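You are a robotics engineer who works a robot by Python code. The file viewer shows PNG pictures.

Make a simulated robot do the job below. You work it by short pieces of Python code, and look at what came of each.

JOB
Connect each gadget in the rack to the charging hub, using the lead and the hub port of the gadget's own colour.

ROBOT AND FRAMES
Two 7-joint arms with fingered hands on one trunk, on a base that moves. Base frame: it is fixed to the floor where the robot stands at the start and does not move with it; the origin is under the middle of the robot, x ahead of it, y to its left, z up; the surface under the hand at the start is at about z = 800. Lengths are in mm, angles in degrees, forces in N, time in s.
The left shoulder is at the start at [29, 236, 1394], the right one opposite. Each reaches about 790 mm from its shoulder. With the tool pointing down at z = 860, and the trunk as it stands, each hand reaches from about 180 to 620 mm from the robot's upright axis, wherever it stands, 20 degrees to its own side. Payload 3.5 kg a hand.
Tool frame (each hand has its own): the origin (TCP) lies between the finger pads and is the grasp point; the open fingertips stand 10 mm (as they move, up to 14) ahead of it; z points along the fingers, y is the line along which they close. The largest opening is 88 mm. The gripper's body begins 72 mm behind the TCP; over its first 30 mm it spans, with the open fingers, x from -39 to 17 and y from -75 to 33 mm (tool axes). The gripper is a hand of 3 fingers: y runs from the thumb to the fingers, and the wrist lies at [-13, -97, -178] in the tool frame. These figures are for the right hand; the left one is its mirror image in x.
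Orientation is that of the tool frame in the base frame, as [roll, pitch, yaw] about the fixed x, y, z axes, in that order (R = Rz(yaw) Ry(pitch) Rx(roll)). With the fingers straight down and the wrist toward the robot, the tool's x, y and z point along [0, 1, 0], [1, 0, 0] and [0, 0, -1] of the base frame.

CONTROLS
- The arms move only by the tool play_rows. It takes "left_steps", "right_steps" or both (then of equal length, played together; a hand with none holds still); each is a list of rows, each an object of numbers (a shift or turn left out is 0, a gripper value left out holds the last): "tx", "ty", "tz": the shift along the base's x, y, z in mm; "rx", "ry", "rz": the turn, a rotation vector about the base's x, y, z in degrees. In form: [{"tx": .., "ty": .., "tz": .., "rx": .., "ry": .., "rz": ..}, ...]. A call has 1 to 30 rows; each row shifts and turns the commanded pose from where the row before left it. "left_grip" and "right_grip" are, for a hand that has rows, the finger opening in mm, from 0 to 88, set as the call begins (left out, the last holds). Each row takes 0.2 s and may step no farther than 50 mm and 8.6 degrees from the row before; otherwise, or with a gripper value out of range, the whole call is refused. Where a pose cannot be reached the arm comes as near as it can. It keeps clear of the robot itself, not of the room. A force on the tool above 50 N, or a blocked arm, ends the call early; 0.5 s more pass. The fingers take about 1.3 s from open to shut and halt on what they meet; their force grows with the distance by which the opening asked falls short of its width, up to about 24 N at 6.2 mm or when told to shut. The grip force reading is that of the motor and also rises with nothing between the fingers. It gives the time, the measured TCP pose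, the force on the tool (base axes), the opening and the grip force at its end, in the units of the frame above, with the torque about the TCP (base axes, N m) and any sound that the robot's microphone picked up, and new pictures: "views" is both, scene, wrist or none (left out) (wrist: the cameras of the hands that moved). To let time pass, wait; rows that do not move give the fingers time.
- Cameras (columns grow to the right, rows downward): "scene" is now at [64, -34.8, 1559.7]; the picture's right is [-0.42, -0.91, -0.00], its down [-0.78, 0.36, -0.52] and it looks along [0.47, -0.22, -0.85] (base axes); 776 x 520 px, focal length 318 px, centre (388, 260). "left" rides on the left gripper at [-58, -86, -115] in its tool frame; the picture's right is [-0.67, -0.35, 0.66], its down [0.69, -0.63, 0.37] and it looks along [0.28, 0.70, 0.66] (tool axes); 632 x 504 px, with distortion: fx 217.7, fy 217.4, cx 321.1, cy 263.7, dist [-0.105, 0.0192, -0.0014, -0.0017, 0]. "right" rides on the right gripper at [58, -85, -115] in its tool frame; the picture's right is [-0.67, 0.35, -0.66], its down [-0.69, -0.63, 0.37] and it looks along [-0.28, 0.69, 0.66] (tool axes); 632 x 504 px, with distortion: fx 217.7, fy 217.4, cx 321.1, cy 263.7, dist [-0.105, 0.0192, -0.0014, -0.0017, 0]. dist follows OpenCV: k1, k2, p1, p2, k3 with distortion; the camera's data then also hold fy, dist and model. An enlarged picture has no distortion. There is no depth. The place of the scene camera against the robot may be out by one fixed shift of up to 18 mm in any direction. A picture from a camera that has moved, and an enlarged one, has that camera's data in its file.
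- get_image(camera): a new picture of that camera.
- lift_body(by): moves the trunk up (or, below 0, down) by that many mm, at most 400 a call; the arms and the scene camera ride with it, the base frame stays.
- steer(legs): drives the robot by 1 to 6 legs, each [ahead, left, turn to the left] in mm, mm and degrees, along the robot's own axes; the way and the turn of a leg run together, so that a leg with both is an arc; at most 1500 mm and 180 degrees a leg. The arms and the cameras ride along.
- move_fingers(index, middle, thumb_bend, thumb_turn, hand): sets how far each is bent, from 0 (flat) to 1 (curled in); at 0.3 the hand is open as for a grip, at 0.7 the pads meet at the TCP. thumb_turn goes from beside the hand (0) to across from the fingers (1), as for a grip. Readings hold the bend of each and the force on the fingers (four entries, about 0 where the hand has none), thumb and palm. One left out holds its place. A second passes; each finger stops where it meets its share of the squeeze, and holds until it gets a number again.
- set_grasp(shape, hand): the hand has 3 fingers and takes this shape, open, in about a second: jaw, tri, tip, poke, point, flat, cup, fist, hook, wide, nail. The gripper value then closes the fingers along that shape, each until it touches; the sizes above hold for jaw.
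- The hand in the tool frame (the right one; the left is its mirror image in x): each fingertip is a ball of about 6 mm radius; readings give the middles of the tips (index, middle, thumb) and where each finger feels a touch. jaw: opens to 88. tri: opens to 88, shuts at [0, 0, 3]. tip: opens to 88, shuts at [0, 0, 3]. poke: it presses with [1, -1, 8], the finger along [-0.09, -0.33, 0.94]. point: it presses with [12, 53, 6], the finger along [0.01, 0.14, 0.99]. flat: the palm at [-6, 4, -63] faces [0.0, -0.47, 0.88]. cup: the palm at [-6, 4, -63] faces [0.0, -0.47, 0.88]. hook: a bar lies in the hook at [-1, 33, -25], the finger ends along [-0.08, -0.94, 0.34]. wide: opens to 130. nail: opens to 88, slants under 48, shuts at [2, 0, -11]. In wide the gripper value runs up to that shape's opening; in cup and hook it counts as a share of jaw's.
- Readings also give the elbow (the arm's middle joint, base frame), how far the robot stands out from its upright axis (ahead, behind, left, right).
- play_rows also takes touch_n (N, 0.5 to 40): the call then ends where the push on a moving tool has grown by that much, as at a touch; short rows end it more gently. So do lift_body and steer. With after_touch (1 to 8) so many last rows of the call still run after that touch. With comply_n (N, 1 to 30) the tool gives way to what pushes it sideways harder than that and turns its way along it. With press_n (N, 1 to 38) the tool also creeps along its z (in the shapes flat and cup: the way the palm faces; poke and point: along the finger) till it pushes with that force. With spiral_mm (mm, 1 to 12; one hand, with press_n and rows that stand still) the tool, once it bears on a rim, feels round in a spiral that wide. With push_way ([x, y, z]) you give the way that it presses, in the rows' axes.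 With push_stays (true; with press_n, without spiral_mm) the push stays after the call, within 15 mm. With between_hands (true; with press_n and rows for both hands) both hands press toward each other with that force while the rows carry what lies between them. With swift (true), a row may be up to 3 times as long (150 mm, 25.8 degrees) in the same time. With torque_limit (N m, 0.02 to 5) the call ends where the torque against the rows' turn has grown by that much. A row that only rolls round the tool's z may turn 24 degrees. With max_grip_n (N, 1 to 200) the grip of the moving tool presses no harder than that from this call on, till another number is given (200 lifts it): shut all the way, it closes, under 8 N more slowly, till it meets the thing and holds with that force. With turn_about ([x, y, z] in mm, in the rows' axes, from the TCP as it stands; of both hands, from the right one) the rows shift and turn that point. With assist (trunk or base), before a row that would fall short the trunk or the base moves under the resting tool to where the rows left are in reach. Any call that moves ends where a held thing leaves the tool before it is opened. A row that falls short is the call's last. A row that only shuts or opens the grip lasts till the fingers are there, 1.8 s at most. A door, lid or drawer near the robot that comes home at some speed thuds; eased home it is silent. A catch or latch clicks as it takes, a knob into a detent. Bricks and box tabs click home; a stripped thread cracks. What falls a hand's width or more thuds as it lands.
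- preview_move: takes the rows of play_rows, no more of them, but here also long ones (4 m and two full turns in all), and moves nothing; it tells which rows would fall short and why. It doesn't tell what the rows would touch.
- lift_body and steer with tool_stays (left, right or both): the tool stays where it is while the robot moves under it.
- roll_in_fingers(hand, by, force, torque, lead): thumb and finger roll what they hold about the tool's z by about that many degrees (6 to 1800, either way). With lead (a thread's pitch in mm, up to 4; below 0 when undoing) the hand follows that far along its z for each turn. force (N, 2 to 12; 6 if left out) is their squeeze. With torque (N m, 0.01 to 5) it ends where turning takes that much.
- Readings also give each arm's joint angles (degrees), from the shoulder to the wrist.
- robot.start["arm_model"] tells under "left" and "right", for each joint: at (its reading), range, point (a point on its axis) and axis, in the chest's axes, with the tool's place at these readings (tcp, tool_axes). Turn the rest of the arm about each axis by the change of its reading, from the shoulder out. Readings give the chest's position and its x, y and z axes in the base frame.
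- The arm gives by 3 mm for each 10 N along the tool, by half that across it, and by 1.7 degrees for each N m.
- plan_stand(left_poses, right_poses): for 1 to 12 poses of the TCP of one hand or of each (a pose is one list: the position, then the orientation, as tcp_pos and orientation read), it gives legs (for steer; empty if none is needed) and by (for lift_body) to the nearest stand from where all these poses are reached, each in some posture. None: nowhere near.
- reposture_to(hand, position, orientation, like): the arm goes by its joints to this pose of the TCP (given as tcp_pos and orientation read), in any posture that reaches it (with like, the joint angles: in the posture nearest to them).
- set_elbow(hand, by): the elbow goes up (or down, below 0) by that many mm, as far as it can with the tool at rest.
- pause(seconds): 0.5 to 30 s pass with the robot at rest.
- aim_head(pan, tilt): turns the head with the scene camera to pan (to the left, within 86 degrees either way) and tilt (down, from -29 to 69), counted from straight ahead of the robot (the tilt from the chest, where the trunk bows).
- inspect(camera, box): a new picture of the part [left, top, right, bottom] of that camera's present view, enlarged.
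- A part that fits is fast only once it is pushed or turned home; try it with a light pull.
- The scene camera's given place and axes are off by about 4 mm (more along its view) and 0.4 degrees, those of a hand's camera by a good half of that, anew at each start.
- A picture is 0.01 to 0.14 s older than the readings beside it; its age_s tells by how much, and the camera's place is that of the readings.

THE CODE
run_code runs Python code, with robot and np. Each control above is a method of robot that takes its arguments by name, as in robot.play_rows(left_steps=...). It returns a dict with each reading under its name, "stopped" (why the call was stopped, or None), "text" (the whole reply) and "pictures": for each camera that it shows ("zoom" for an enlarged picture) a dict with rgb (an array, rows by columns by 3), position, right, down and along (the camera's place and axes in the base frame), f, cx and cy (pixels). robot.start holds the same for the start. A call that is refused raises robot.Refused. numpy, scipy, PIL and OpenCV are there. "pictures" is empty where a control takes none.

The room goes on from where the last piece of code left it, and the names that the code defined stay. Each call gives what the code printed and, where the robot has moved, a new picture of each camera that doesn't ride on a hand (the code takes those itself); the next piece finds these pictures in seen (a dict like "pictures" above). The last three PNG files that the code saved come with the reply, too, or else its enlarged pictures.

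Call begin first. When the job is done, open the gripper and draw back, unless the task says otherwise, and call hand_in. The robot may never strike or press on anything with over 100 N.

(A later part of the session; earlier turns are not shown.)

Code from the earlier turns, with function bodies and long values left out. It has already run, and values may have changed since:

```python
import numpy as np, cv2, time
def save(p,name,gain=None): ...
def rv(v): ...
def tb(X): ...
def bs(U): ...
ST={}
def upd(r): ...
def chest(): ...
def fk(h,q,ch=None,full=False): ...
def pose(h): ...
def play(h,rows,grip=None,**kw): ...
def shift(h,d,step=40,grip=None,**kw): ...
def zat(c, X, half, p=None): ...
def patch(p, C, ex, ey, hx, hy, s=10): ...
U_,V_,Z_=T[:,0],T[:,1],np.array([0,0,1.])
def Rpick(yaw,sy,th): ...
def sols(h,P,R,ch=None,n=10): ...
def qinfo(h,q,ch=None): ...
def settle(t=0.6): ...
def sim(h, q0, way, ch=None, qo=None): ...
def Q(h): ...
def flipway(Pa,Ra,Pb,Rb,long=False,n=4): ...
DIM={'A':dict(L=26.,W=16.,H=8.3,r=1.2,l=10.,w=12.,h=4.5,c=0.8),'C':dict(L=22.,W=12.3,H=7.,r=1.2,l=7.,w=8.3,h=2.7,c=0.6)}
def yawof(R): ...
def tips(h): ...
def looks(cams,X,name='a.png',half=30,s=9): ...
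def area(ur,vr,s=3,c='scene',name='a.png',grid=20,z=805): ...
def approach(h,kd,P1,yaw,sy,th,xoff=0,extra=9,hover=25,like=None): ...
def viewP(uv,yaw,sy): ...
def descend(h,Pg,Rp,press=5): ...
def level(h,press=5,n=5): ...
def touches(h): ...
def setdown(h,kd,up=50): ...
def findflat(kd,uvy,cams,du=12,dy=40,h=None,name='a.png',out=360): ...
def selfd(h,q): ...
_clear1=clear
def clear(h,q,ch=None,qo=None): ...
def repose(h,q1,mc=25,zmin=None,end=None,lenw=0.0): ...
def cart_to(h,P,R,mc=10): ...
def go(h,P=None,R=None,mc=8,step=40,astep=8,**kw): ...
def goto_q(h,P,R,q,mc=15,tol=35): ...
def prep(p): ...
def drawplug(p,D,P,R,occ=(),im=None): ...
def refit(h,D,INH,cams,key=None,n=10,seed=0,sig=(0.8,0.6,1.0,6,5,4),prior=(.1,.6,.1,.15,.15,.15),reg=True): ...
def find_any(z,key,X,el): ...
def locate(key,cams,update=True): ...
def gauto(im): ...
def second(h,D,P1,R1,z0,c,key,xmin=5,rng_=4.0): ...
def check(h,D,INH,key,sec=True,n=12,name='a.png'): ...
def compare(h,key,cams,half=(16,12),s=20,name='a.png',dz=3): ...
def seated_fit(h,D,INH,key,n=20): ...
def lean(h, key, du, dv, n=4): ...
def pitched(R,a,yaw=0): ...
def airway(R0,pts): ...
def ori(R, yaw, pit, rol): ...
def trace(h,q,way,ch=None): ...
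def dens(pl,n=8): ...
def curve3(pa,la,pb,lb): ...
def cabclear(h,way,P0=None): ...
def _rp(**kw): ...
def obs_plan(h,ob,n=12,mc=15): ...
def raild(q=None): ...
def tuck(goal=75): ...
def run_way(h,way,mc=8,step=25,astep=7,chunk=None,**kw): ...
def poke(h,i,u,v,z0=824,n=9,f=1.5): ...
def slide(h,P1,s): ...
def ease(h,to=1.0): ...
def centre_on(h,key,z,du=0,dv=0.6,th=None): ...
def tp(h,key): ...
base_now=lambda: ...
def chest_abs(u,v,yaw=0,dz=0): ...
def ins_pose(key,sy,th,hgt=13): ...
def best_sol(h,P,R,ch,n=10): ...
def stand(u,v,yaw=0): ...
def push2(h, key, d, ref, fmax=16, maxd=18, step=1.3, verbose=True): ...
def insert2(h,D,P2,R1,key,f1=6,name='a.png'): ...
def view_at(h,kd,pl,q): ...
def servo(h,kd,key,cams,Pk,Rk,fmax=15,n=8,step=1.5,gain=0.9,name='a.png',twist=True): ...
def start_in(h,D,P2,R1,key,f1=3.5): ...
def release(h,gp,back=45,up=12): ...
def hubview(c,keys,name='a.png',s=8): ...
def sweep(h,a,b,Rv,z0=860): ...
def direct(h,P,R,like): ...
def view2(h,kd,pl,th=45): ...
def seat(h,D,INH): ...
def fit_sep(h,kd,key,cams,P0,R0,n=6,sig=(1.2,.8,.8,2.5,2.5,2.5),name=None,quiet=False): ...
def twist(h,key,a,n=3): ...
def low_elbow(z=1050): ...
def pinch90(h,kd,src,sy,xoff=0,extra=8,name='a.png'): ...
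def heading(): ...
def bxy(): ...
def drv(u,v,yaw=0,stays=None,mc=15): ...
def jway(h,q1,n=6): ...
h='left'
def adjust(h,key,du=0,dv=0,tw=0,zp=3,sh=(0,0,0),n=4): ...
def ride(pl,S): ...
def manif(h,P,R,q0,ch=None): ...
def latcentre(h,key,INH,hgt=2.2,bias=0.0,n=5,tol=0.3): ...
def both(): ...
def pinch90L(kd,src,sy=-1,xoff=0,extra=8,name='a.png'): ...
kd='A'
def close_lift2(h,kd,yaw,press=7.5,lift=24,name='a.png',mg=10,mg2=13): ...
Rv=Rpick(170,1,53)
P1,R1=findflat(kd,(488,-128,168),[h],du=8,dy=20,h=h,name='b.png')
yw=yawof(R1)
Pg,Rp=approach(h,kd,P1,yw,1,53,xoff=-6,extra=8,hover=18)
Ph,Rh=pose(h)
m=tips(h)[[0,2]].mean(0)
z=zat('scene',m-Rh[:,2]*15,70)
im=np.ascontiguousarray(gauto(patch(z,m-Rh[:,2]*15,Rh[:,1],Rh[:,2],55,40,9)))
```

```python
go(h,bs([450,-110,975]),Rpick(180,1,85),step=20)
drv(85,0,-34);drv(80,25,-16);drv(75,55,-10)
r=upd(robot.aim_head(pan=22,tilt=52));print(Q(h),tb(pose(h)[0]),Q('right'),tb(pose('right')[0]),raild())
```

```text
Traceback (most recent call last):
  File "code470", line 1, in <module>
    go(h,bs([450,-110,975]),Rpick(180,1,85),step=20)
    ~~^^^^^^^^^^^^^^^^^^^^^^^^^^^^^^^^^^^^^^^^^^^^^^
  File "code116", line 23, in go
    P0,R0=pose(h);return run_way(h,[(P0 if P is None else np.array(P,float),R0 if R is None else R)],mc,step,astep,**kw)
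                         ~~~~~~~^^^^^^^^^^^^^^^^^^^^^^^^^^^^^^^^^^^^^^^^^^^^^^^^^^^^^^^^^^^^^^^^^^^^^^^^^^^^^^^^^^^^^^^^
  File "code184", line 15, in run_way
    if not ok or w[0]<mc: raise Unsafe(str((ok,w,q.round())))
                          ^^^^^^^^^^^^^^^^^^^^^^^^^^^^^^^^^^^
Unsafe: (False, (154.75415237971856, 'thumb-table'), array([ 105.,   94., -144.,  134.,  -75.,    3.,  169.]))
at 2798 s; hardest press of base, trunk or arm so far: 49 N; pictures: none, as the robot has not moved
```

```python
Ph,Rh=pose(h);q=Q(h)
for S in [(85,0,-34),(80,25,-16),(75,55,-10)]:
    ch=chest_abs(*S);o=manif(h,Ph+[0,0,30],Rh,q,ch);print(S,o,_clear1('right',Q('right'),ch));q=o[0]
for S in [(85,0,-34),(80,25,-16),(75,55,-10)]:
    ch=chest_abs(*S);print(tb(fk(h,Q(h),ch)[0]).round(),clear(h,Q(h),ch))
```

```text
(85, 0, -34) (array([ 70.,  60., -89.,  98., -53.,  53., 126.]), True, (148.1943399888124, 'wrist-plugGblue'), 46) (59.34530796879946, 'wrist-rail')
(80, 25, -16) (array([ 78.,  29., -90.,  69., -56.,  71., 117.]), True, (148.31018331150594, 'wrist-plugGblue'), 52) (66.91514713827104, 'cam-trunk')
(75, 55, -10) (array([ 82.,  11., -91.,  48., -57.,  81., 108.]), True, (148.27028689502646, 'wrist-plugGblue'), 34) (66.91514713827098, 'cam-trunk')
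[456.  20. 910.] (133.97215130733525, 'thumb-table')
[424. 158. 910.] (133.97215130733525, 'thumb-table')
[403. 224. 910.] (133.97215130733525, 'thumb-table')
at 2798 s; hardest press of base, trunk or arm so far: 49 N; pictures: none, as the robot has not moved
```

```python
drv(85,0,-34);drv(80,25,-16);drv(75,55,-10)
r=upd(robot.aim_head(pan=22,tilt=52));print(Q(h),tb(pose(h)[0]),Q('right'),tb(pose('right')[0]),raild())
```

```text
steer [-7. -4. 22.] None now [84. -1.] -34.0
steer [-14.  22.  18.] None now [80. 26.] -16.1
steer [-11.  27.   6.] None now [72. 46.] -9.9
[ 49.6  86.1 -86.4 114.4 -40.7  35.2 119.9] [403.16 233.15 908.6 ] [-32.5  20.5  -8.5 131.5  98.3 -23.5 -98.9] [ 355.38 -184.79  940.2 ] 124.9521875102289
at 2805 s; hardest press of base, trunk or arm so far: 49 N; pictures: scene
```

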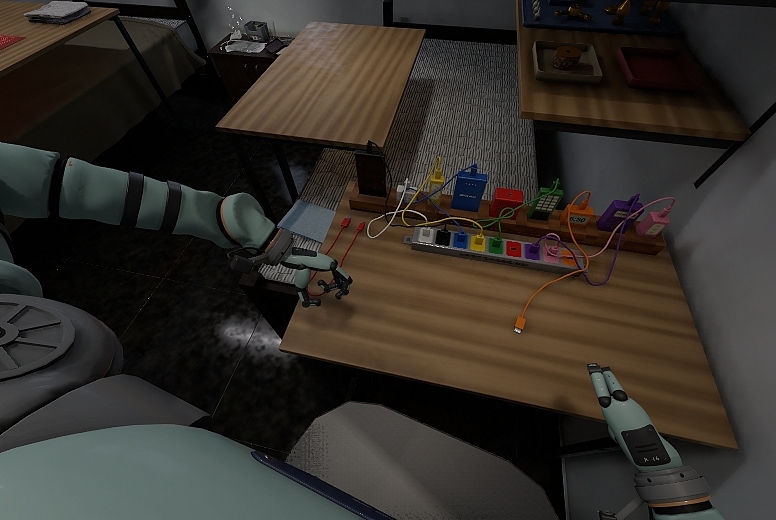

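```python
zz=area((420,800),(20,370),s=2.6,name='b.png');zz=area((480,900),(-330,120),s=2.4)
```

```text
at 2805 s; hardest press of base, trunk or arm so far: 49 N; pictures: b.png, a.png
```

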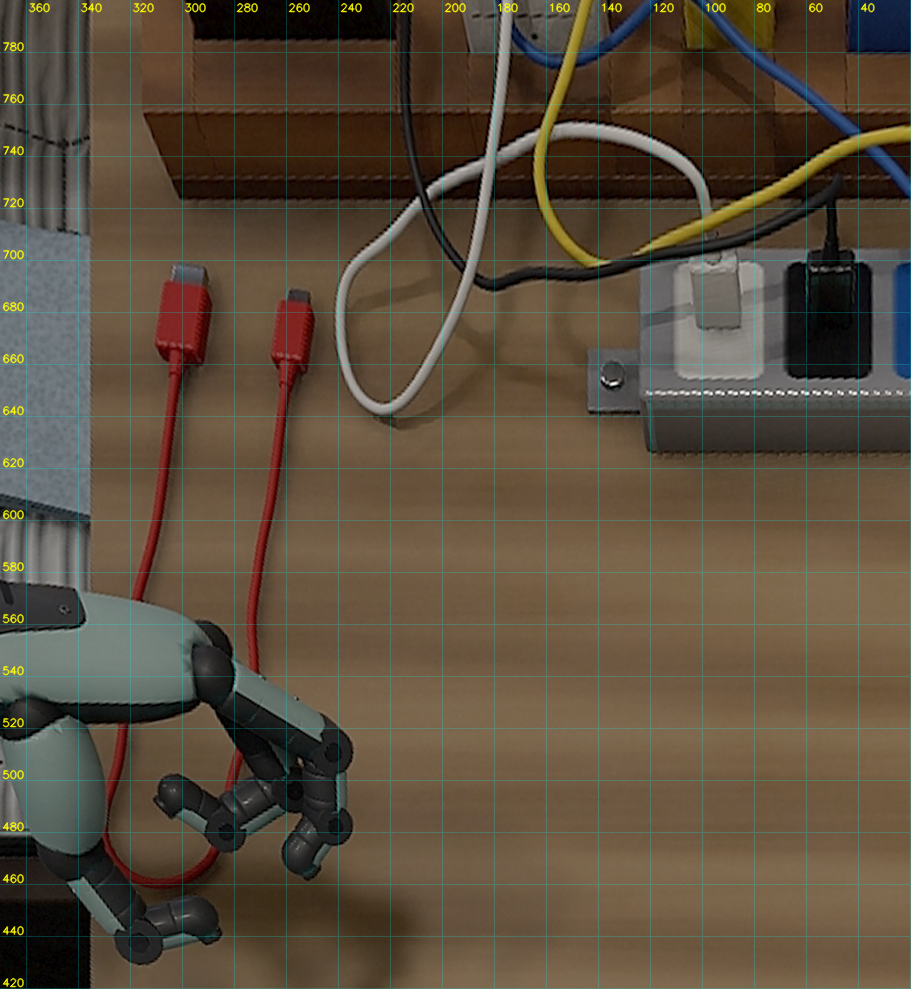

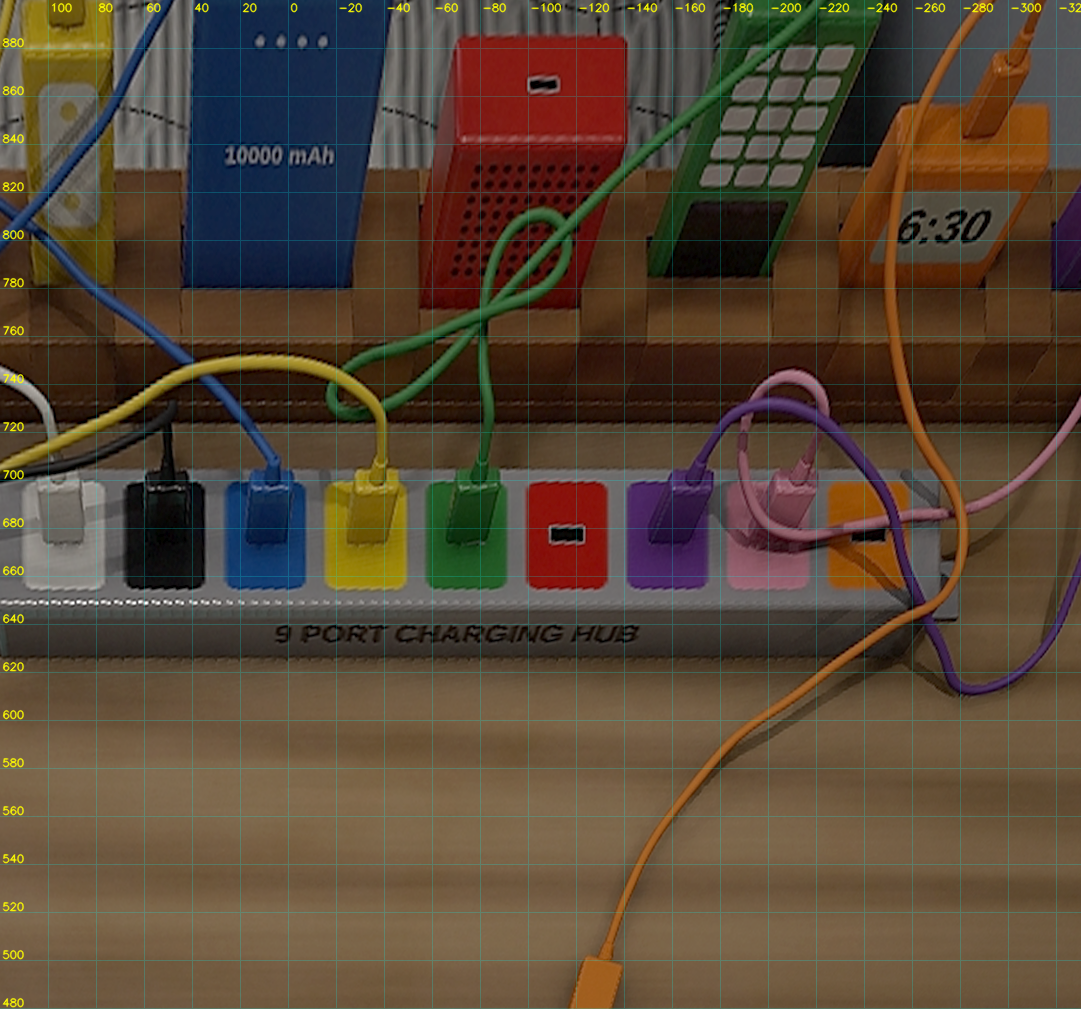

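```python
src=(672,258,-8)
for th in (75,65):
    Rp=Rpick(-8,-1,th);Pp=bs([672,258,806])
    for q in sols(h,Pp,Rp,n=6)[:6]:
        w=[(bs([650,250,840]),Rpick(-15,-1,th)),(bs([612,205,840]),Rpick(-35,-1,th)),(bs([545,110,830]),Rpick(-65,-1,th)),(bs([545,110,806]),Rpick(-65,-1,th))]
        s=sim(h,q,w);print(th,q.round(),[round(clear(h,q)[0]),clear(h,q)[1]],round(qinfo(h,q,None)[0]),'->',s[1],s[0].round(),round(s[2][0]),s[2][1],round(s[3]))
for x in cart_to(h,bs([640,258,880]),Rpick(-8,-1,70),mc=5): print('  cart',x[1].round(),x[2],x[3],x[4])
print(tb(chest()[0]))
```

```text
75 [  66.   47. -106.   44.  -24.   53.   39.] [39, 'thumb-table'] 41 -> True [  76.   34. -113.   58.  -44.   69.   16.] 39 thumb-table 34
75 [ 42.  34. -20.  43. 107. -82. -83.] [18, 'cam-forearm'] 41 -> True [  43.   24.  -35.   58.  117. -112.  -91.] 12 cam-forearm 44
75 [  40.   24.    7.   43. -151.   95.   41.] [13, 'cam-forearm'] 13 -> True [  41.   20.  -26.   58. -148.  119.   11.] 6 cam-forearm 13
75 [ 60.  47. -89.  44. -44.  56.  46.] [37, 'cam-forearm'] 42 -> True [ 70.  36. -99.  58. -61.  73.  21.] 36 cam-forearm 48
75 [  77.   39. -144.   43.   20.   57.   20.] [39, 'thumb-table'] 3 -> True [  87.   25. -143.   58.   -6.   66.   -2.] 39 thumb-table 3
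75 [  41.   30.  -10.   43. -132.   87.   47.] [16, 'cam-forearm'] 32 -> True [  44.   26.  -38.   58. -131.  109.   17.] 9 cam-forearm 32
65 [  33.   21.   11.   55. -150.   90.   39.] [18, 'cam-forearm'] 14 -> True [  36.   21.  -21.   62. -144.  115.    7.] 12 cam-forearm 14
65 [ 48.  51. -66.  56. -63.  47.  51.] [36, 'thumb-table'] 54 -> True [ 58.  40. -79.  63. -75.  74.  18.] 36 thumb-table 60
65 [ 53.  53. -77.  56. -49.  43.  47.] [36, 'thumb-table'] 54 -> True [ 62.  41. -88.  63. -64.  70.  16.] 36 thumb-table 59
65 [  72.   50. -122.   56.   11.   39.   16.] [36, 'thumb-table'] 25 -> True [  81.   35. -128.   63.  -15.   60.   -4.] 36 thumb-table 18
65 [  34.   37.  -22.   55. -112.   70.   52.] [25, 'cam-forearm'] 52 -> True [  43.   33.  -46.   63. -111.   95.   17.] 21 cam-forearm 52
65 [ 44.  49. -55.  56. -76.  51.  54.] [36, 'thumb-table'] 54 -> True [ 54.  39. -71.  63. -84.  79.  19.] 34 cam-forearm 60
  cart [ 57.  66. -77.  77. -60.  44.  68.] (20.324499252581944, 'thumb-cables') 32.40130733989618 False
  cart [ 57.  66. -77.  77. -61.  44.  68.] (20.328747637153022, 'thumb-cables') 30.514958521292584 False
[  59.67   54.69 1235.3 ]
at 2805 s; hardest press of base, trunk or arm so far: 49 N; pictures: none, as the robot has not moved
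```

```python
kd='C';D=DIM[kd];key='Gred'
upd(robot.set_grasp(shape='tip',hand=h));play(h,[{}]*5,grip=20,max_grip_n=12)
Rp=Rpick(-8,-1,70);go(h,bs([560,250,915]),Rp,step=25,astep=8);Pv=viewP(src,-8,-1);go(h,Pv+[0,0,20],Rp,step=20,mc=0);go(h,Pv,Rp,mc=0);settle(.5)
P1,R1=findflat(kd,src,[h],du=8,dy=20,h=h,name='a.png');print(Q(h))
```

```text
found C [670.29 256.56] -8.4 [0.98 0.98 0.98]
[ 53.6  60.7 -76.7  73.  -60.1  41.   65.3]
at 2813 s; hardest press of base, trunk or arm so far: 49 N; pictures: scene, a.png
```

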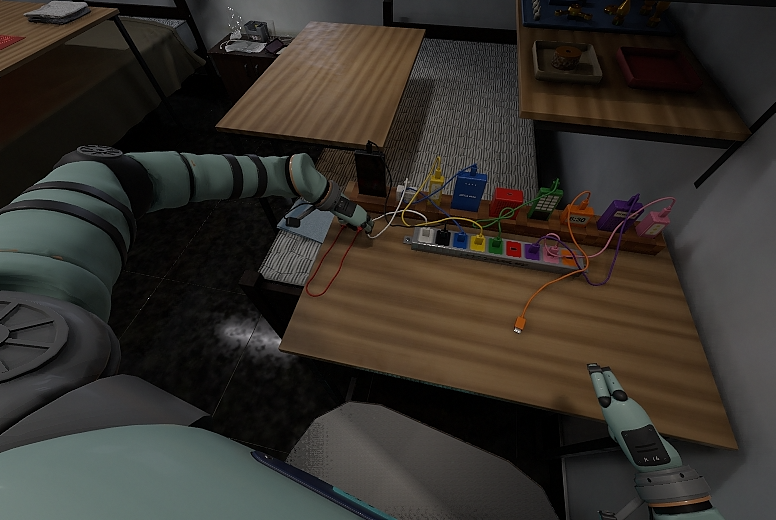

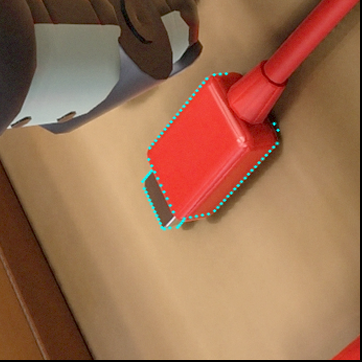

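```python
yw=yawof(R1);Pg,Rp=approach(h,kd,P1,yw,-1,70,xoff=0,extra=7,hover=20);descend(h,Pg,Rp,press=5)
INH=close_lift2(h,kd,yw,press=4.5,mg=12,mg2=9,lift=15)
```

```text
STOP stopped in row 9 (left hand): the force on the tool changed by as much as was asked; the commanded pose now lies on the row's line, as far along as the tool got
tips [665.96 240.75 806.92 670.12 272.18 808.79] F [-0.24  0.57  3.68] [0.8, 0.1, 0.0, 0.0, 0.1, 0.1]
closed [666.26 247.53 805.98 671.4  265.96 809.  ] 6.9 [14.9, 0.0, 0.0, 0.1, 11.7, 0.1]
STOP stopped in row 6 (left hand): the held thing left the tool; the commanded pose is now the measured one
fit [0.45 0.4  0.33] [0.45] moved [-1.23 -0.45 -0.8 ] [ 5.9 -7.  -4.3] tips [[0.0, -3.5, 1.9], [1.2, 4.2, 2.7]] reg []
 w 0.1 0.0 angle 76.74311842642024
at 2828 s; hardest press of base, trunk or arm so far: 49 N; pictures: scene, a.png
```

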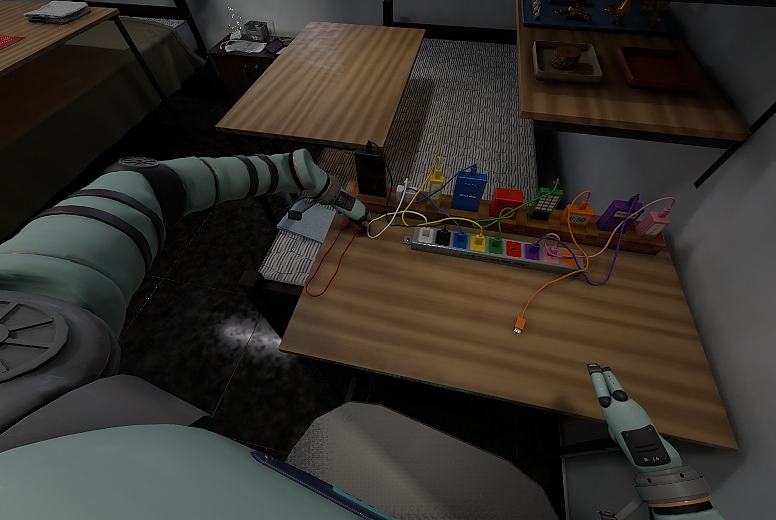

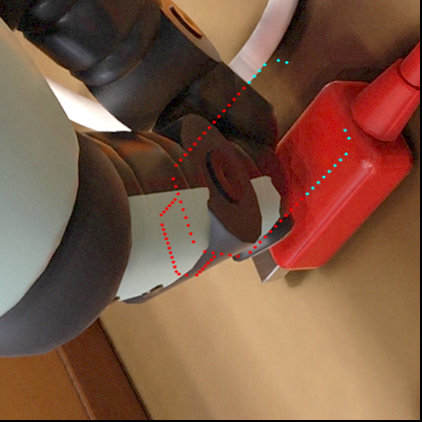

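```python
shift(h,[0,0,12],step=6);play(h,[{}]*4,grip=20,max_grip_n=12)
Rp=Rpick(-8,-1,78);Pv=viewP(src,-8,-1);go(h,Pv,Rp,mc=0,step=12,astep=4);settle(.5)
P1,R1=findflat(kd,src,[h],du=10,dy=25,h=h,name='b.png');yw=yawof(R1)
Pg,Rp=approach(h,kd,P1,yw,-1,78,xoff=0,extra=7,hover=20);descend(h,Pg,Rp,press=6);print(level(h,6,4));touches(h);print(Q(h))
looks([h],P1,half=30,s=9)
```

```text
found C [669.25 259.41] -13.3 [0.97 0.97 0.97]
STOP stopped in row 9 (left hand): the force on the tool changed by as much as was asked; the commanded pose now lies on the row's line, as far along as the tool got
tips [663.29 242.8  806.77 671.76 274.19 807.32] F [0.01 0.87 4.63] [1.5, 0.1, 0.1, 0.1, 5.3, 0.0]
  level 2.5 2.6 [806.99 807.1 ]
True
[ 58.5  44.3 -78.7  37.4 -59.9  69.   42.5]
at 2844 s; hardest press of base, trunk or arm so far: 49 N; pictures: scene, b.png, a.png
```

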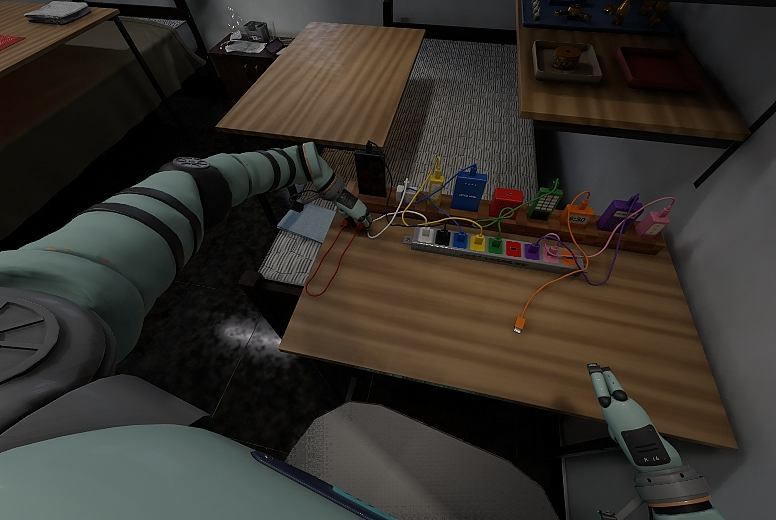

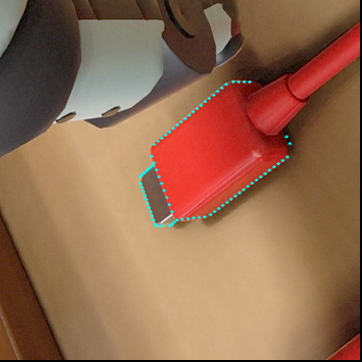

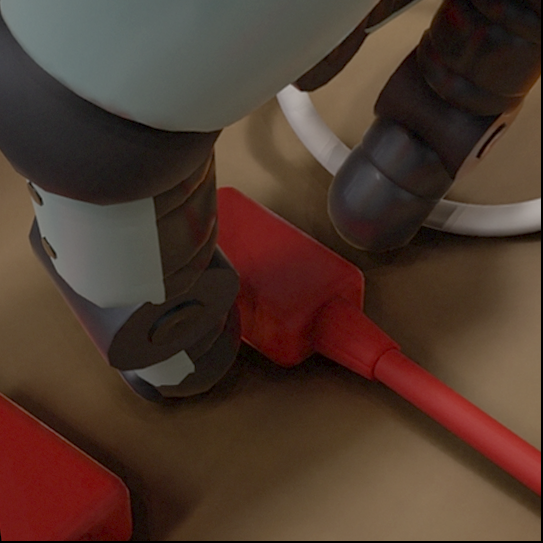

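```python
INH=close_lift2(h,kd,yw,press=5.5,mg=12,mg2=8,lift=9)
```

```text
closed [665.31 245.49 806.79 669.65 264.92 809.11] 8.5 [16.0, 0.0, 0.0, 0.0, 10.4, 0.1]
fit [0.84 0.83 0.82] [0.92] moved [ 3.05  0.45 -1.06] [-9.2 -1.9  2.2] tips [[-3.2, -10.5, 0.6], [-1.8, 11.7, 5.0]] reg []
 w 7.0 3.8 angle 79.98106298763825
at 2847 s; hardest press of base, trunk or arm so far: 49 N; pictures: scene, a.png
```

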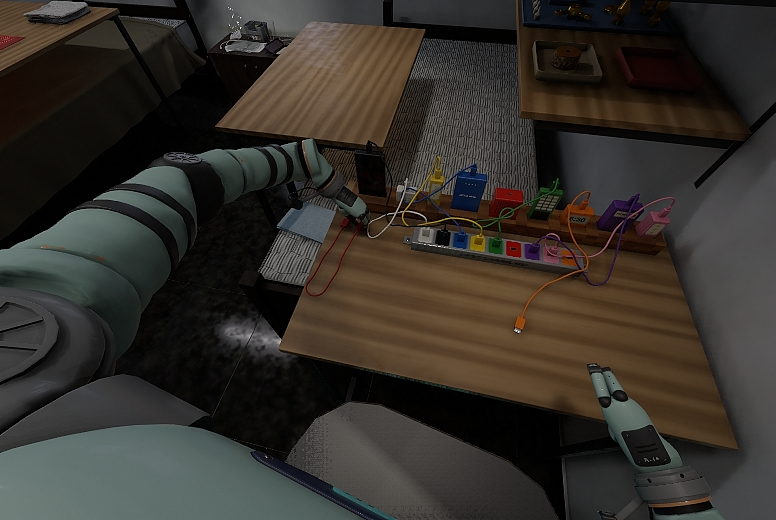

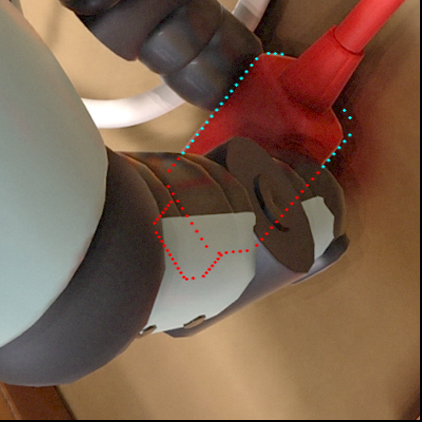

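```python
Ph,Rh=pose(h);t0=tb(Ph)
way=[(bs([645,257,t0[2]+10]),Rh),(bs([618,240,t0[2]+14]),rv(Z_*-10)@Rh)]
r=run_way(h,way,step=7,astep=4,mc=0);print(r[h+'_width'],r[h+'_finger forces'])
way=[(bs([590,185,t0[2]+6]),rv(Z_*-30)@Rh),(bs([545,120,t0[2]+2]),rv(Z_*-52)@Rh)]
r=run_way(h,way,step=9,astep=4,mc=0);print(r[h+'_width'],r[h+'_finger forces']);settle(.5)
zz=area((400,780),(20,370),s=2.6)
```

```text
7.0 [3.7, 0.0, 0.0, 0.1, 3.6, 0.0]
10.1 [3.5, 0.1, 0.0, 0.0, 3.5, 0.1]
at 2854 s; hardest press of base, trunk or arm so far: 49 N; pictures: scene, a.png
```

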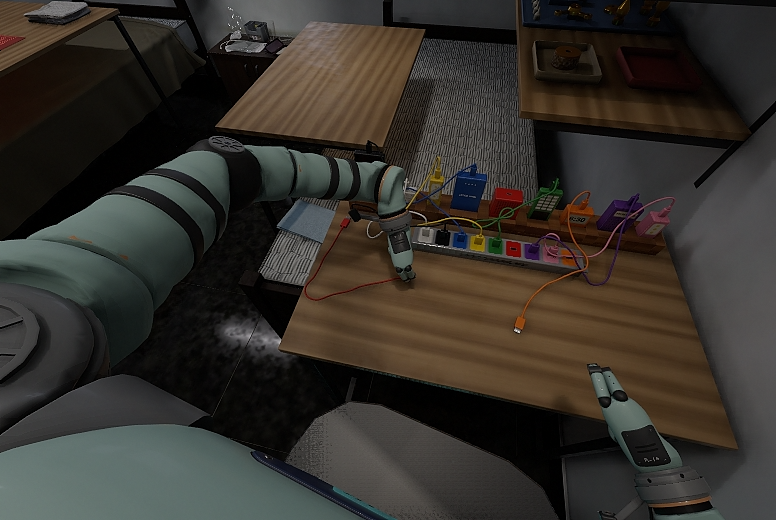

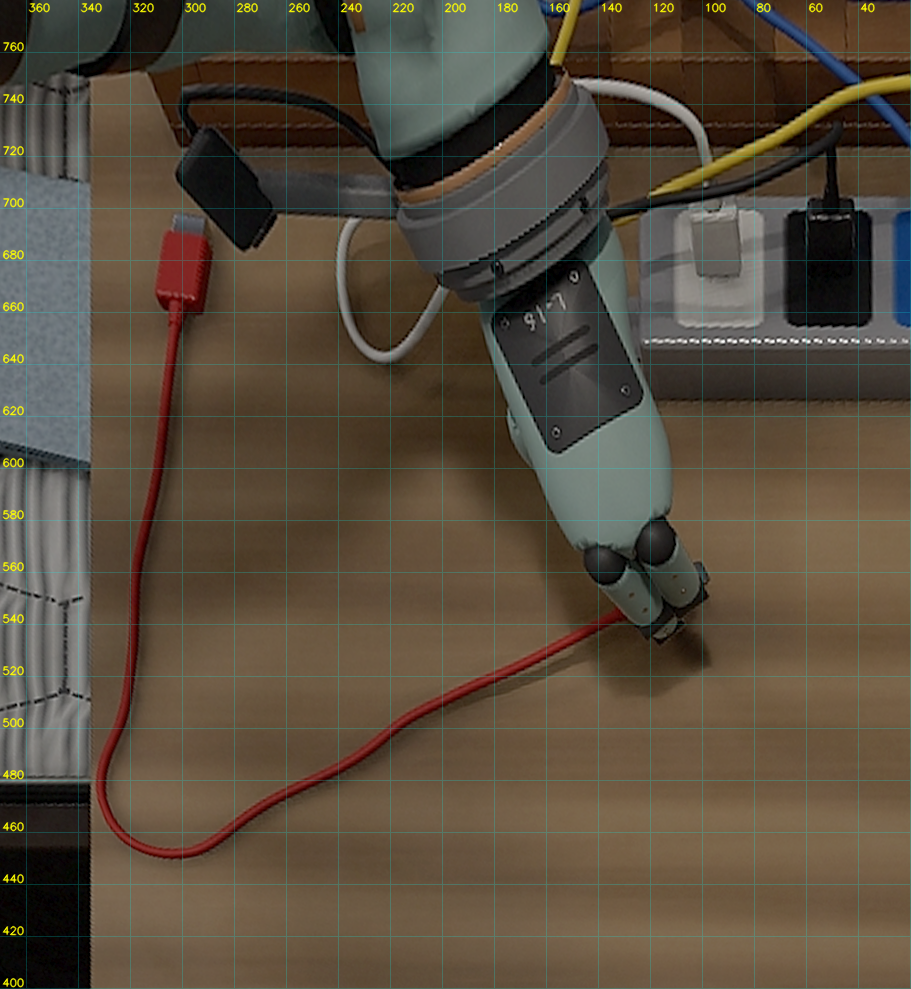

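```python
Ph,Rh=pose(h);t0=tb(Ph)
way=[(bs([510,50,t0[2]]),rv(Z_*-14)@Rh),(bs([470,-35,t0[2]]),rv(Z_*-30)@Rh)]
trace(h,Q(h),way);print(clear('right',Q('right'),qo=Q(h)))
r=run_way(h,way[:1],step=9,astep=4,mc=0);print(r[h+'_width'],r[h+'_finger forces']);settle(.5)
zz=area((360,740),(-160,370),s=2)
```

```text
[510.  50. 822.] True (32, 'cam-forearm') 51 [ 71.  28. -93.  59. -77.  84.  22.]
[470. -35. 822.] True (33, 'cam-forearm') 32 [ 75.   9. -97.  45. -79.  93.  11.]
(66.73713513451005, 'cam-trunk')
10.0 [3.9, 0.0, 0.0, 0.1, 3.9, 0.0]
at 2857 s; hardest press of base, trunk or arm so far: 49 N; pictures: scene, a.png
```

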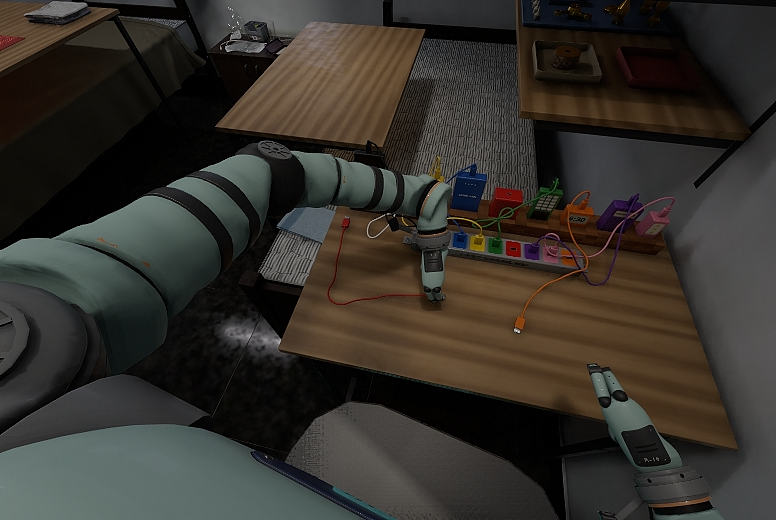

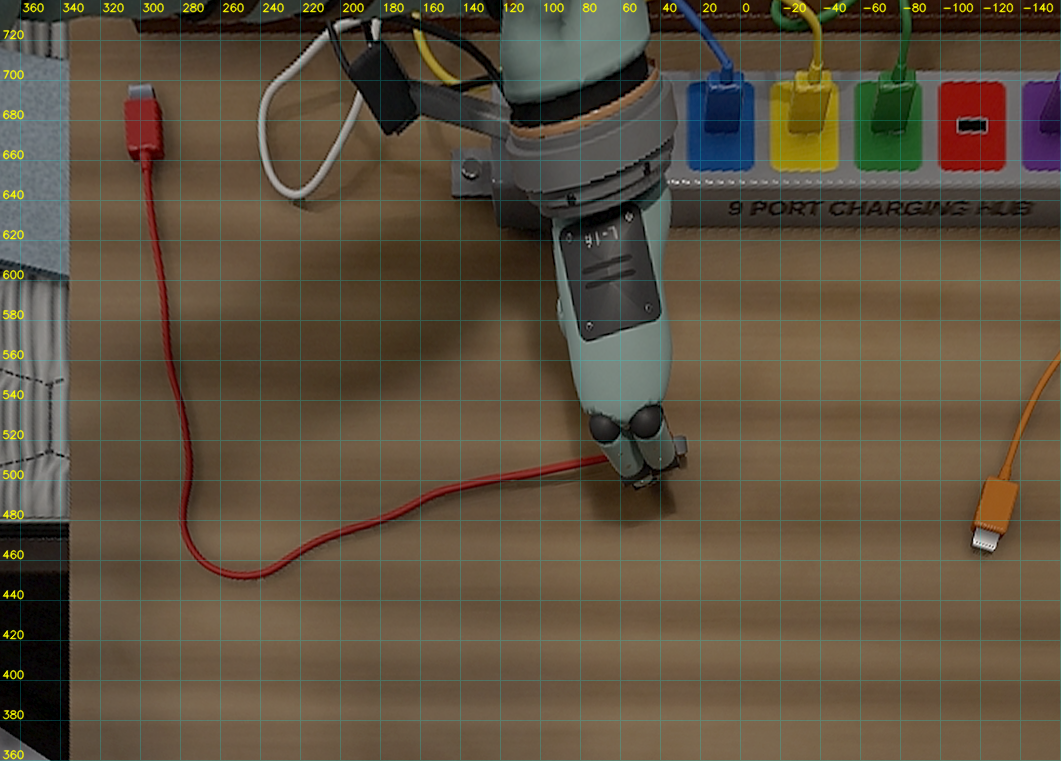

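```python
way=[(bs([455,-25,t0[2]]),rv(Z_*-32)@Rh)]
r=run_way(h,way,step=9,astep=4,mc=0);print(r[h+'_width'],r[h+'_finger forces'])
r=play(h,[dict(tz=-1.5)]*14,touch_n=2.5);play(h,[{}]*3,grip=21);shift(h,[0,0,12],step=4);shift(h,[0,0,55],step=15);settle(.5)
zz=area((360,740),(-160,370),s=2)
```

```text
10.0 [4.0, 0.0, 0.1, 0.1, 4.0, 0.1]
STOP stopped in row 10 (left hand): the force on the tool changed by as much as was asked; the commanded pose now lies on the row's line, as far along as the tool got
at 2868 s; hardest press of base, trunk or arm so far: 49 N; pictures: scene, a.png
```

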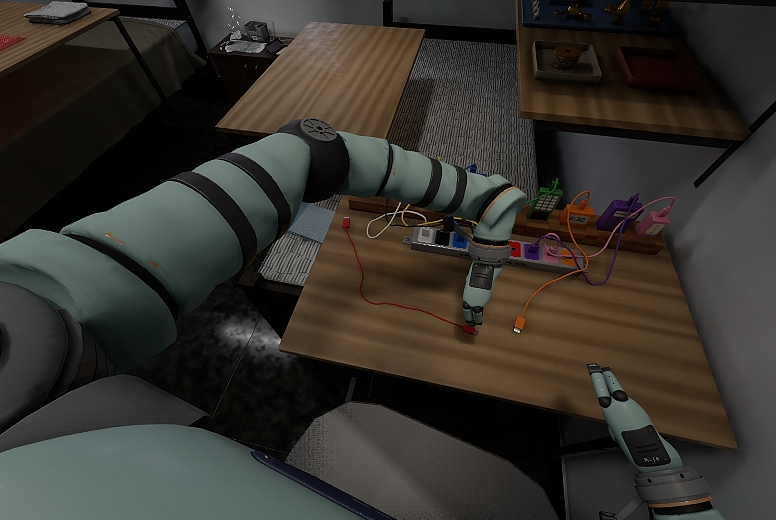

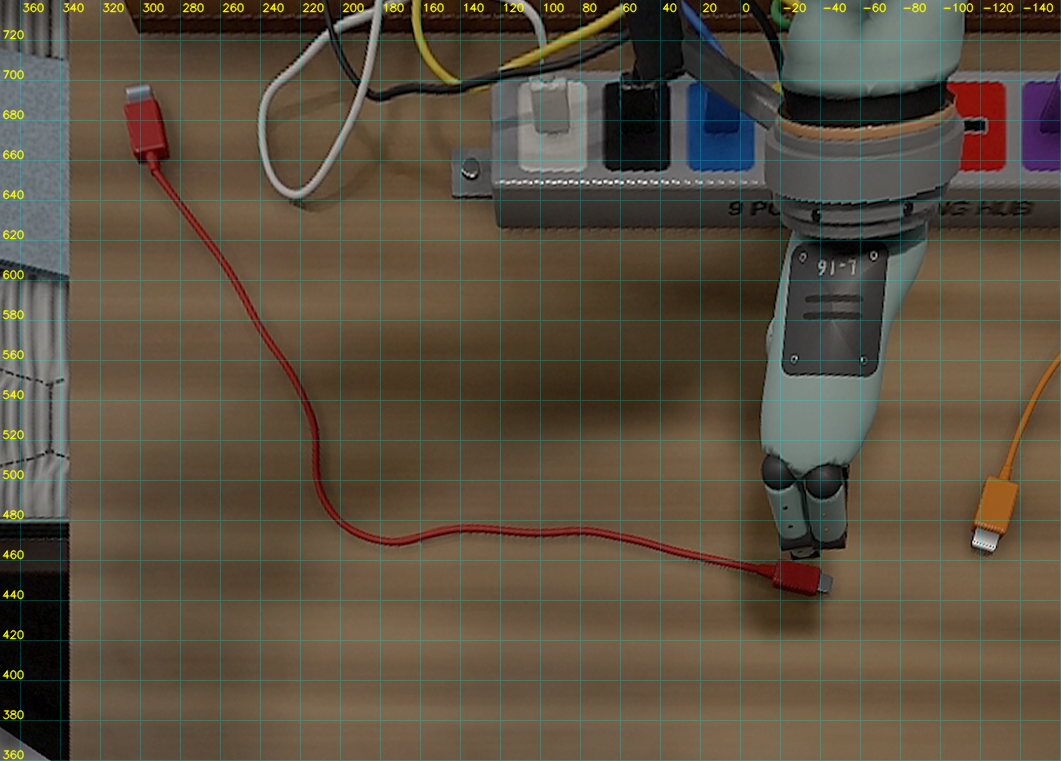

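```python
kd='A';D=DIM[kd];key='Hred';src=(676,297,12)
upd(robot.set_grasp(shape='nail',hand=h));play(h,[{}]*6,grip=25,max_grip_n=20)
Rp=Rpick(12,-1,72);Ph,Rh=pose(h)
way=flipway(Ph,Rh,bs([590,280,900]),Rp,False,3);Pv=viewP(src,12,-1)
q=trace(h,Q(h),way+[(Pv+[0,0,20],Rp),(Pv,Rp),(bs([679,298,797]),Rp)])
run_way(h,way+[(Pv+[0,0,20],Rp)],step=28,astep=8,mc=0);go(h,Pv,Rp,mc=0);settle(.5)
P1,R1=findflat(kd,src,[h],du=8,dy=20,h=h,name='a.png');print(Q(h))
```

```text
[498.  77. 884.] True (26, 'cam-forearm') 50 [ 71.  47. -87.  87. -76.  67.  52.]
[544. 178. 892.] True (28, 'cam-forearm') 46 [ 61.  67. -82.  98. -74.  44.  80.]
[590. 280. 900.] True (127, 'thumb-table') 43 [ 59.  80. -85. 101. -81.  21. 119.]
[648. 273. 858.] True (90, 'thumb-table') 53 [ 55.  66. -79.  80. -71.  28. 100.]
[648. 273. 838.] True (70, 'thumb-table') 67 [ 53.  64. -77.  77. -69.  27.  97.]
[679. 298. 797.] True (29, 'thumb-table') 54 [ 48.  54. -69.  56. -63.  38.  75.]
found A [673.9  296.07] 11.1 [0.9 0.9 0.9]
[ 52.4  64.1 -77.2  77.7 -70.7  27.1  98.2]
at 2878 s; hardest press of base, trunk or arm so far: 49 N; pictures: scene, a.png
```

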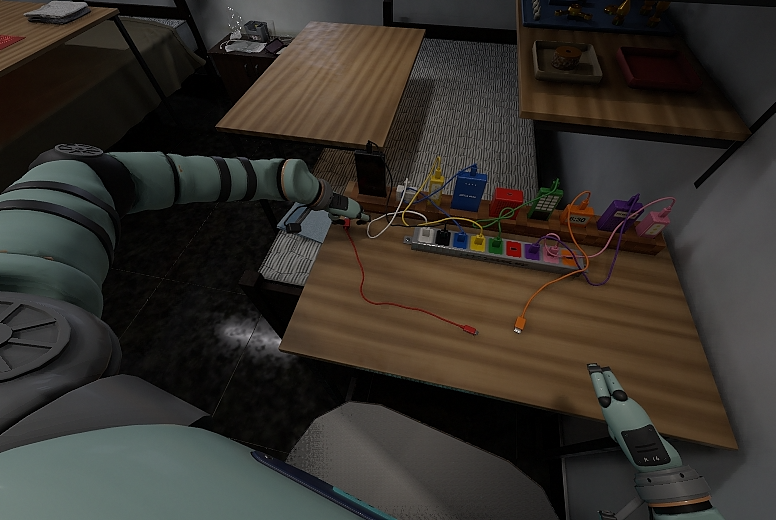

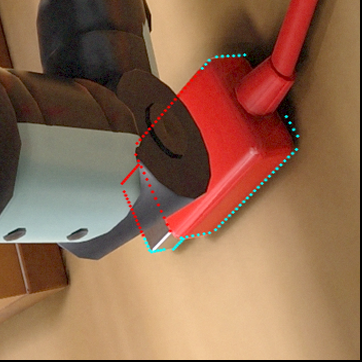

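```python
yw=yawof(R1);Pg,Rp=approach(h,kd,P1,yw,-1,72,xoff=0,extra=8,hover=20);descend(h,Pg,Rp,press=5.5)
print(level(h,5.5,3))
INH=close_lift2(h,kd,yw,press=5,mg=12,mg2=18,lift=16)
```

```text
STOP stopped in row 9 (left hand): the force on the tool changed by as much as was asked; the commanded pose now lies on the row's line, as far along as the tool got
tips [677.63 276.81 806.37 671.67 312.63 807.69] F [-0.09 -0.07  4.37] [4.8, 0.0, 0.0, 0.1, 0.9, 0.0]
  level 6.4 0.0 [806.4  807.62]
  level 5.8 0.0 [806.66 807.37]
  level 0.0 5.1 [808.48 808.17]
False
closed [676.75 284.07 807.1  671.45 308.31 806.98] 13.9 [13.6, 0.1, 0.0, 0.1, 11.4, 0.0]
fit [1. 1. 1.] [1.0] moved [ 1.26 -0.86 -0.88] [1.3 1.  0.5] tips [[-0.7, -12.5, 1.1], [-0.9, 13.1, 1.5]] reg []
 w 11.7 7.2 angle 70.92916198839521
at 2897 s; hardest press of base, trunk or arm so far: 49 N; pictures: scene, a.png
```

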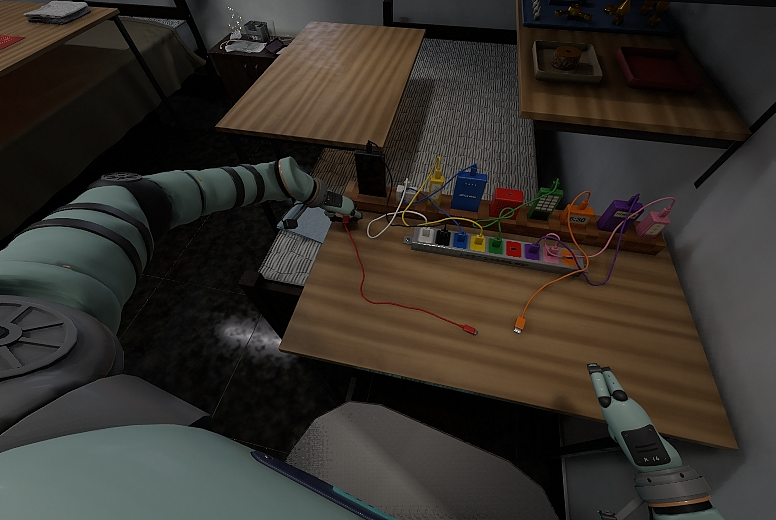

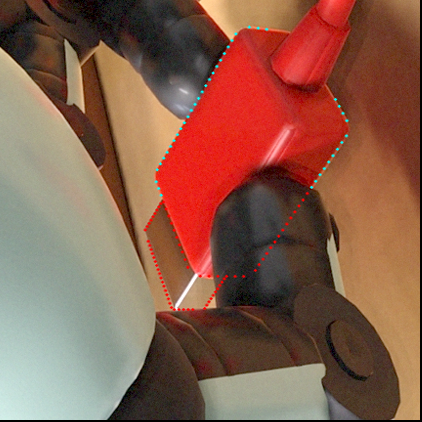

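```python
Ph,Rh=pose(h);t0=tb(Ph);z=t0[2]+18
way=[(bs([625,285,z]),rv(Z_*-8)@Rh),(bs([595,220,z]),rv(Z_*-40)@Rh),(bs([575,110,z]),rv(Z_*-75)@Rh),(bs([535,0,z-12]),rv(Z_*-101)@Rh)]
trace(h,Q(h),way)
r=run_way(h,way,step=14,astep=6,mc=0);print(r[h+'_width'],r[h+'_finger forces']);settle(.5)
zz=area((360,740),(-160,370),s=2)
```

```text
[625. 285. 828.] True (52, 'thumb-table') 66 [ 45.  65. -69.  77. -64.  36.  77.]
[595. 220. 828.] True (34, 'cam-forearm') 68 [ 51.  56. -72.  70. -68.  60.  46.]
[575. 110. 828.] True (33, 'cam-forearm') 50 [ 64.  35. -82.  52. -76.  85.  17.]
[535.  -0. 816.] False (36, 'cam-forearm') 0 [ 72.   2. -93.  11. -82. 109. -16.]
Traceback (most recent call last):
  File "code484", line 4, in <module>
    r=run_way(h,way,step=14,astep=6,mc=0);print(r[h+'_width'],r[h+'_finger forces']);settle(.5)
  File "code184", line 15, in run_way
    if not ok or w[0]<mc: raise Unsafe(str((ok,w,q.round())))
                          ^^^^^^^^^^^^^^^^^^^^^^^^^^^^^^^^^^^
Unsafe: (False, (33.08144228942142, 'cam-forearm'), array([ 72.,   2., -93.,  11., -82., 109., -16.]))
at 2897 s; hardest press of base, trunk or arm so far: 49 N; pictures: none, as the robot has not moved
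```

```python
way=[(bs([625,285,z]),rv(Z_*-8)@Rh),(bs([595,220,z]),rv(Z_*-40)@Rh),(bs([570,110,z]),rv(Z_*-72)@Rh),(bs([525,22,z-12]),rv(Z_*-94)@Rh)]
trace(h,Q(h),way+[(bs([525,22,795]),rv(Z_*-94)@Rh)])
r=run_way(h,way,step=14,astep=6,mc=0);print(r[h+'_width'],r[h+'_finger forces']);settle(.5)
zz=area((360,740),(-160,370),s=2)
```

```text
[625. 285. 828.] True (52, 'thumb-table') 66 [ 45.  65. -69.  77. -64.  36.  77.]
[595. 220. 828.] True (34, 'cam-forearm') 68 [ 51.  56. -72.  70. -68.  60.  46.]
[570. 110. 828.] True (33, 'cam-forearm') 54 [ 63.  38. -81.  56. -75.  81.  23.]
[525.  22. 816.] True (35, 'cam-forearm') 42 [ 69.  20. -88.  44. -80.  92.   8.]
[525.  22. 795.] True (27, 'thumb-table') 34 [ 67.  16. -89.  36. -80.  93.   3.]
12.0 [6.5, 0.0, 0.0, 0.0, 6.5, 0.0]
at 2905 s; hardest press of base, trunk or arm so far: 49 N; pictures: scene, a.png
```

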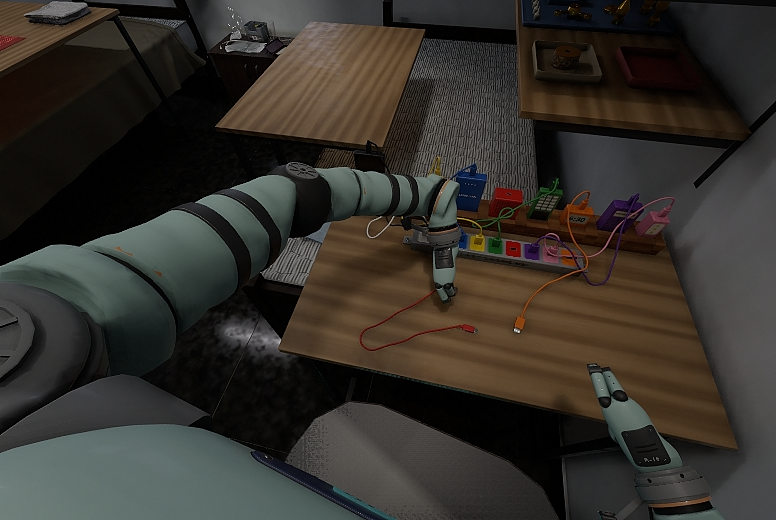

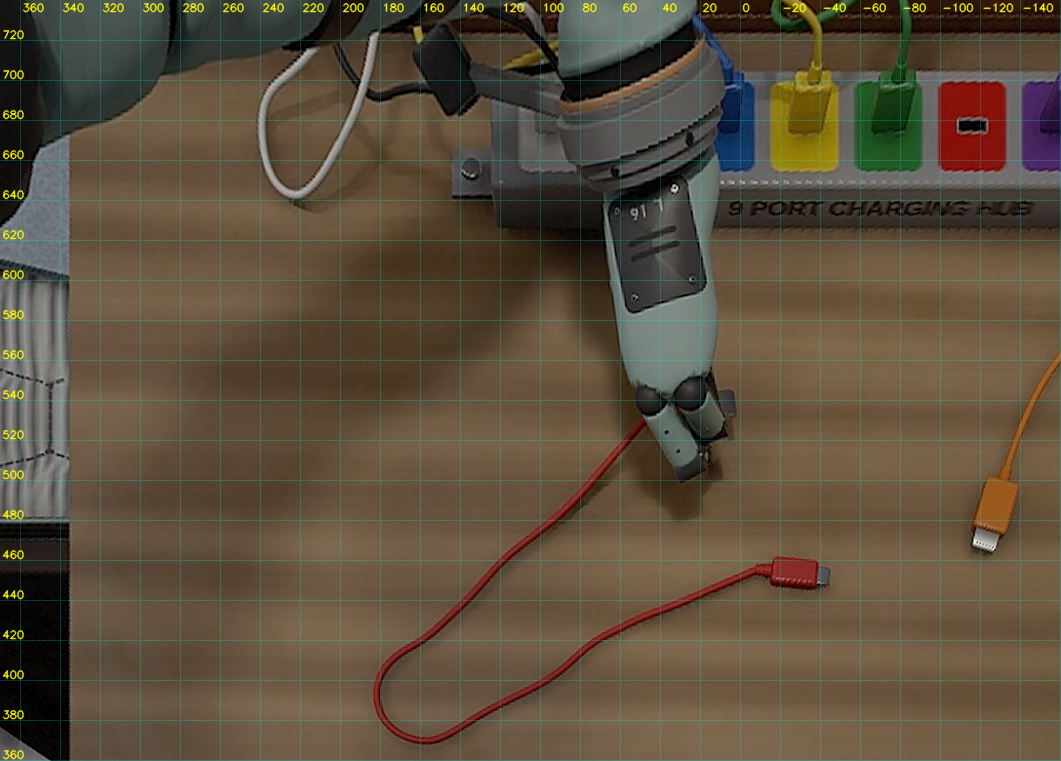

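```python
setdown(h,'A',up=60);settle(.5)
zz=area((360,660),(-160,240),s=2)
for S in [(72,46,-10),(90,40,-20),(85,20,-32),(90,0,-45)]:
    ch=chest_abs(*S);print(S)
    Rp=Rpick(-70,1,57);Pp=bs([525,22,804]);Pt,Rt=ins_pose('Hred',-1,57,hgt=24);Pg_,Rg_=ins_pose('Gred',-1,54,hgt=20)
    res=[]
    for q in sols(h,Pp,Rp,ch,n=7):
        w=[(Pp+[0,0,25],Rp),(bs([435,40,830]),Rp),(bs([435,40,804]),Rp),(bs([470,20,880]),Rp)]+flipway(bs([470,20,880]),Rp,bs([590,-95,915]),Rt)+[(Pt+[0,0,50],Rt),(Pt,Rt),(Pt-[0,0,12],Rt)]
        s=sim(h,q,w,ch);res.append((s[1]*min(s[3],s[2][0]+10),q.round(),s[1],s[0].round(),round(s[2][0]),s[2][1],round(s[3])))
    for x in sorted(res,key=lambda x:-x[0])[:2]: print('   ',x[1:])
    print('   G',best_sol(h,Pg_,Rg_,ch,n=5))
```

```text
STOP stopped in row 6 (left hand): the force on the tool changed by as much as was asked; the commanded pose now lies on the row's line, as far along as the tool got
(72, 46, -10)
    (array([  70.,   31., -112.,   99.,   27.,  -78., -169.]), False, array([ 112.,    0., -144.,  108.,   44.,  -87., -169.]), 30, 'thumb-table', 0)
    (array([ 49.,  35., -86., 100., 155.,  79., -59.]), False, array([  93.,   15., -123.,   80.,  161.,   49., -125.]), 30, 'thumb-table', 0)
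   G (17.05534589593121, 17, 'thumb-Gblue', 26, array([  79.,    9., -105.,   28.,   80.,    0.,  -37.]))
(90, 40, -20)
    (array([ 21.,  39., -61., 110.,  10., -84., 152.]), True, array([  72.,   26., -108.,   74.,   -4.,  -49.,   69.]), -2, 'wrist-trunk', 14)
    (array([  89.,   21., -144.,  109.,   37.,  -86., -126.]), False, array([ 107.,    8., -144.,  117.,   51., -103., -169.]), -2, 'wrist-trunk', 0)
   G (16.915265300845043, 17, 'thumb-Gblue', 27, array([  86.,   30., -120.,   64.,  -10.,  -26.,   82.]))
(85, 20, -32)
    (array([-13.,  22., -23., 118.,  -2., -70., 118.]), True, array([ 40.,  44., -69.,  90.,  -7., -49.,  38.]), 3, 'wrist-trunk', 8)
    (array([  52.,   57., -107.,  119.,  143.,   97.,  -34.]), True, array([  84.,   34., -136.,   90.,  146.,   68., -115.]), 3, 'wrist-trunk', 6)
   G None
(90, 0, -45)
    (array([  27.,   70.,  -93.,  127.,   14., -103., -151.]), False, array([  10.,   66.,  -79.,  141.,   14., -121., -156.]), 21, 'wrist-trunk', 0)
    (array([  43.,   67., -111.,  127.,  131.,  107.,  -27.]), False, array([  71.,   46., -144.,  141.,  125.,  144.,  -20.]), 21, 'wrist-trunk', 0)
   G (16.90387681609858, 17, 'thumb-Gblue', 46, array([ 13.,  57., -23.,  98.,  21., -38.,  -4.]))
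at 2911 s; hardest press of base, trunk or arm so far: 49 N; pictures: scene, a.png
```

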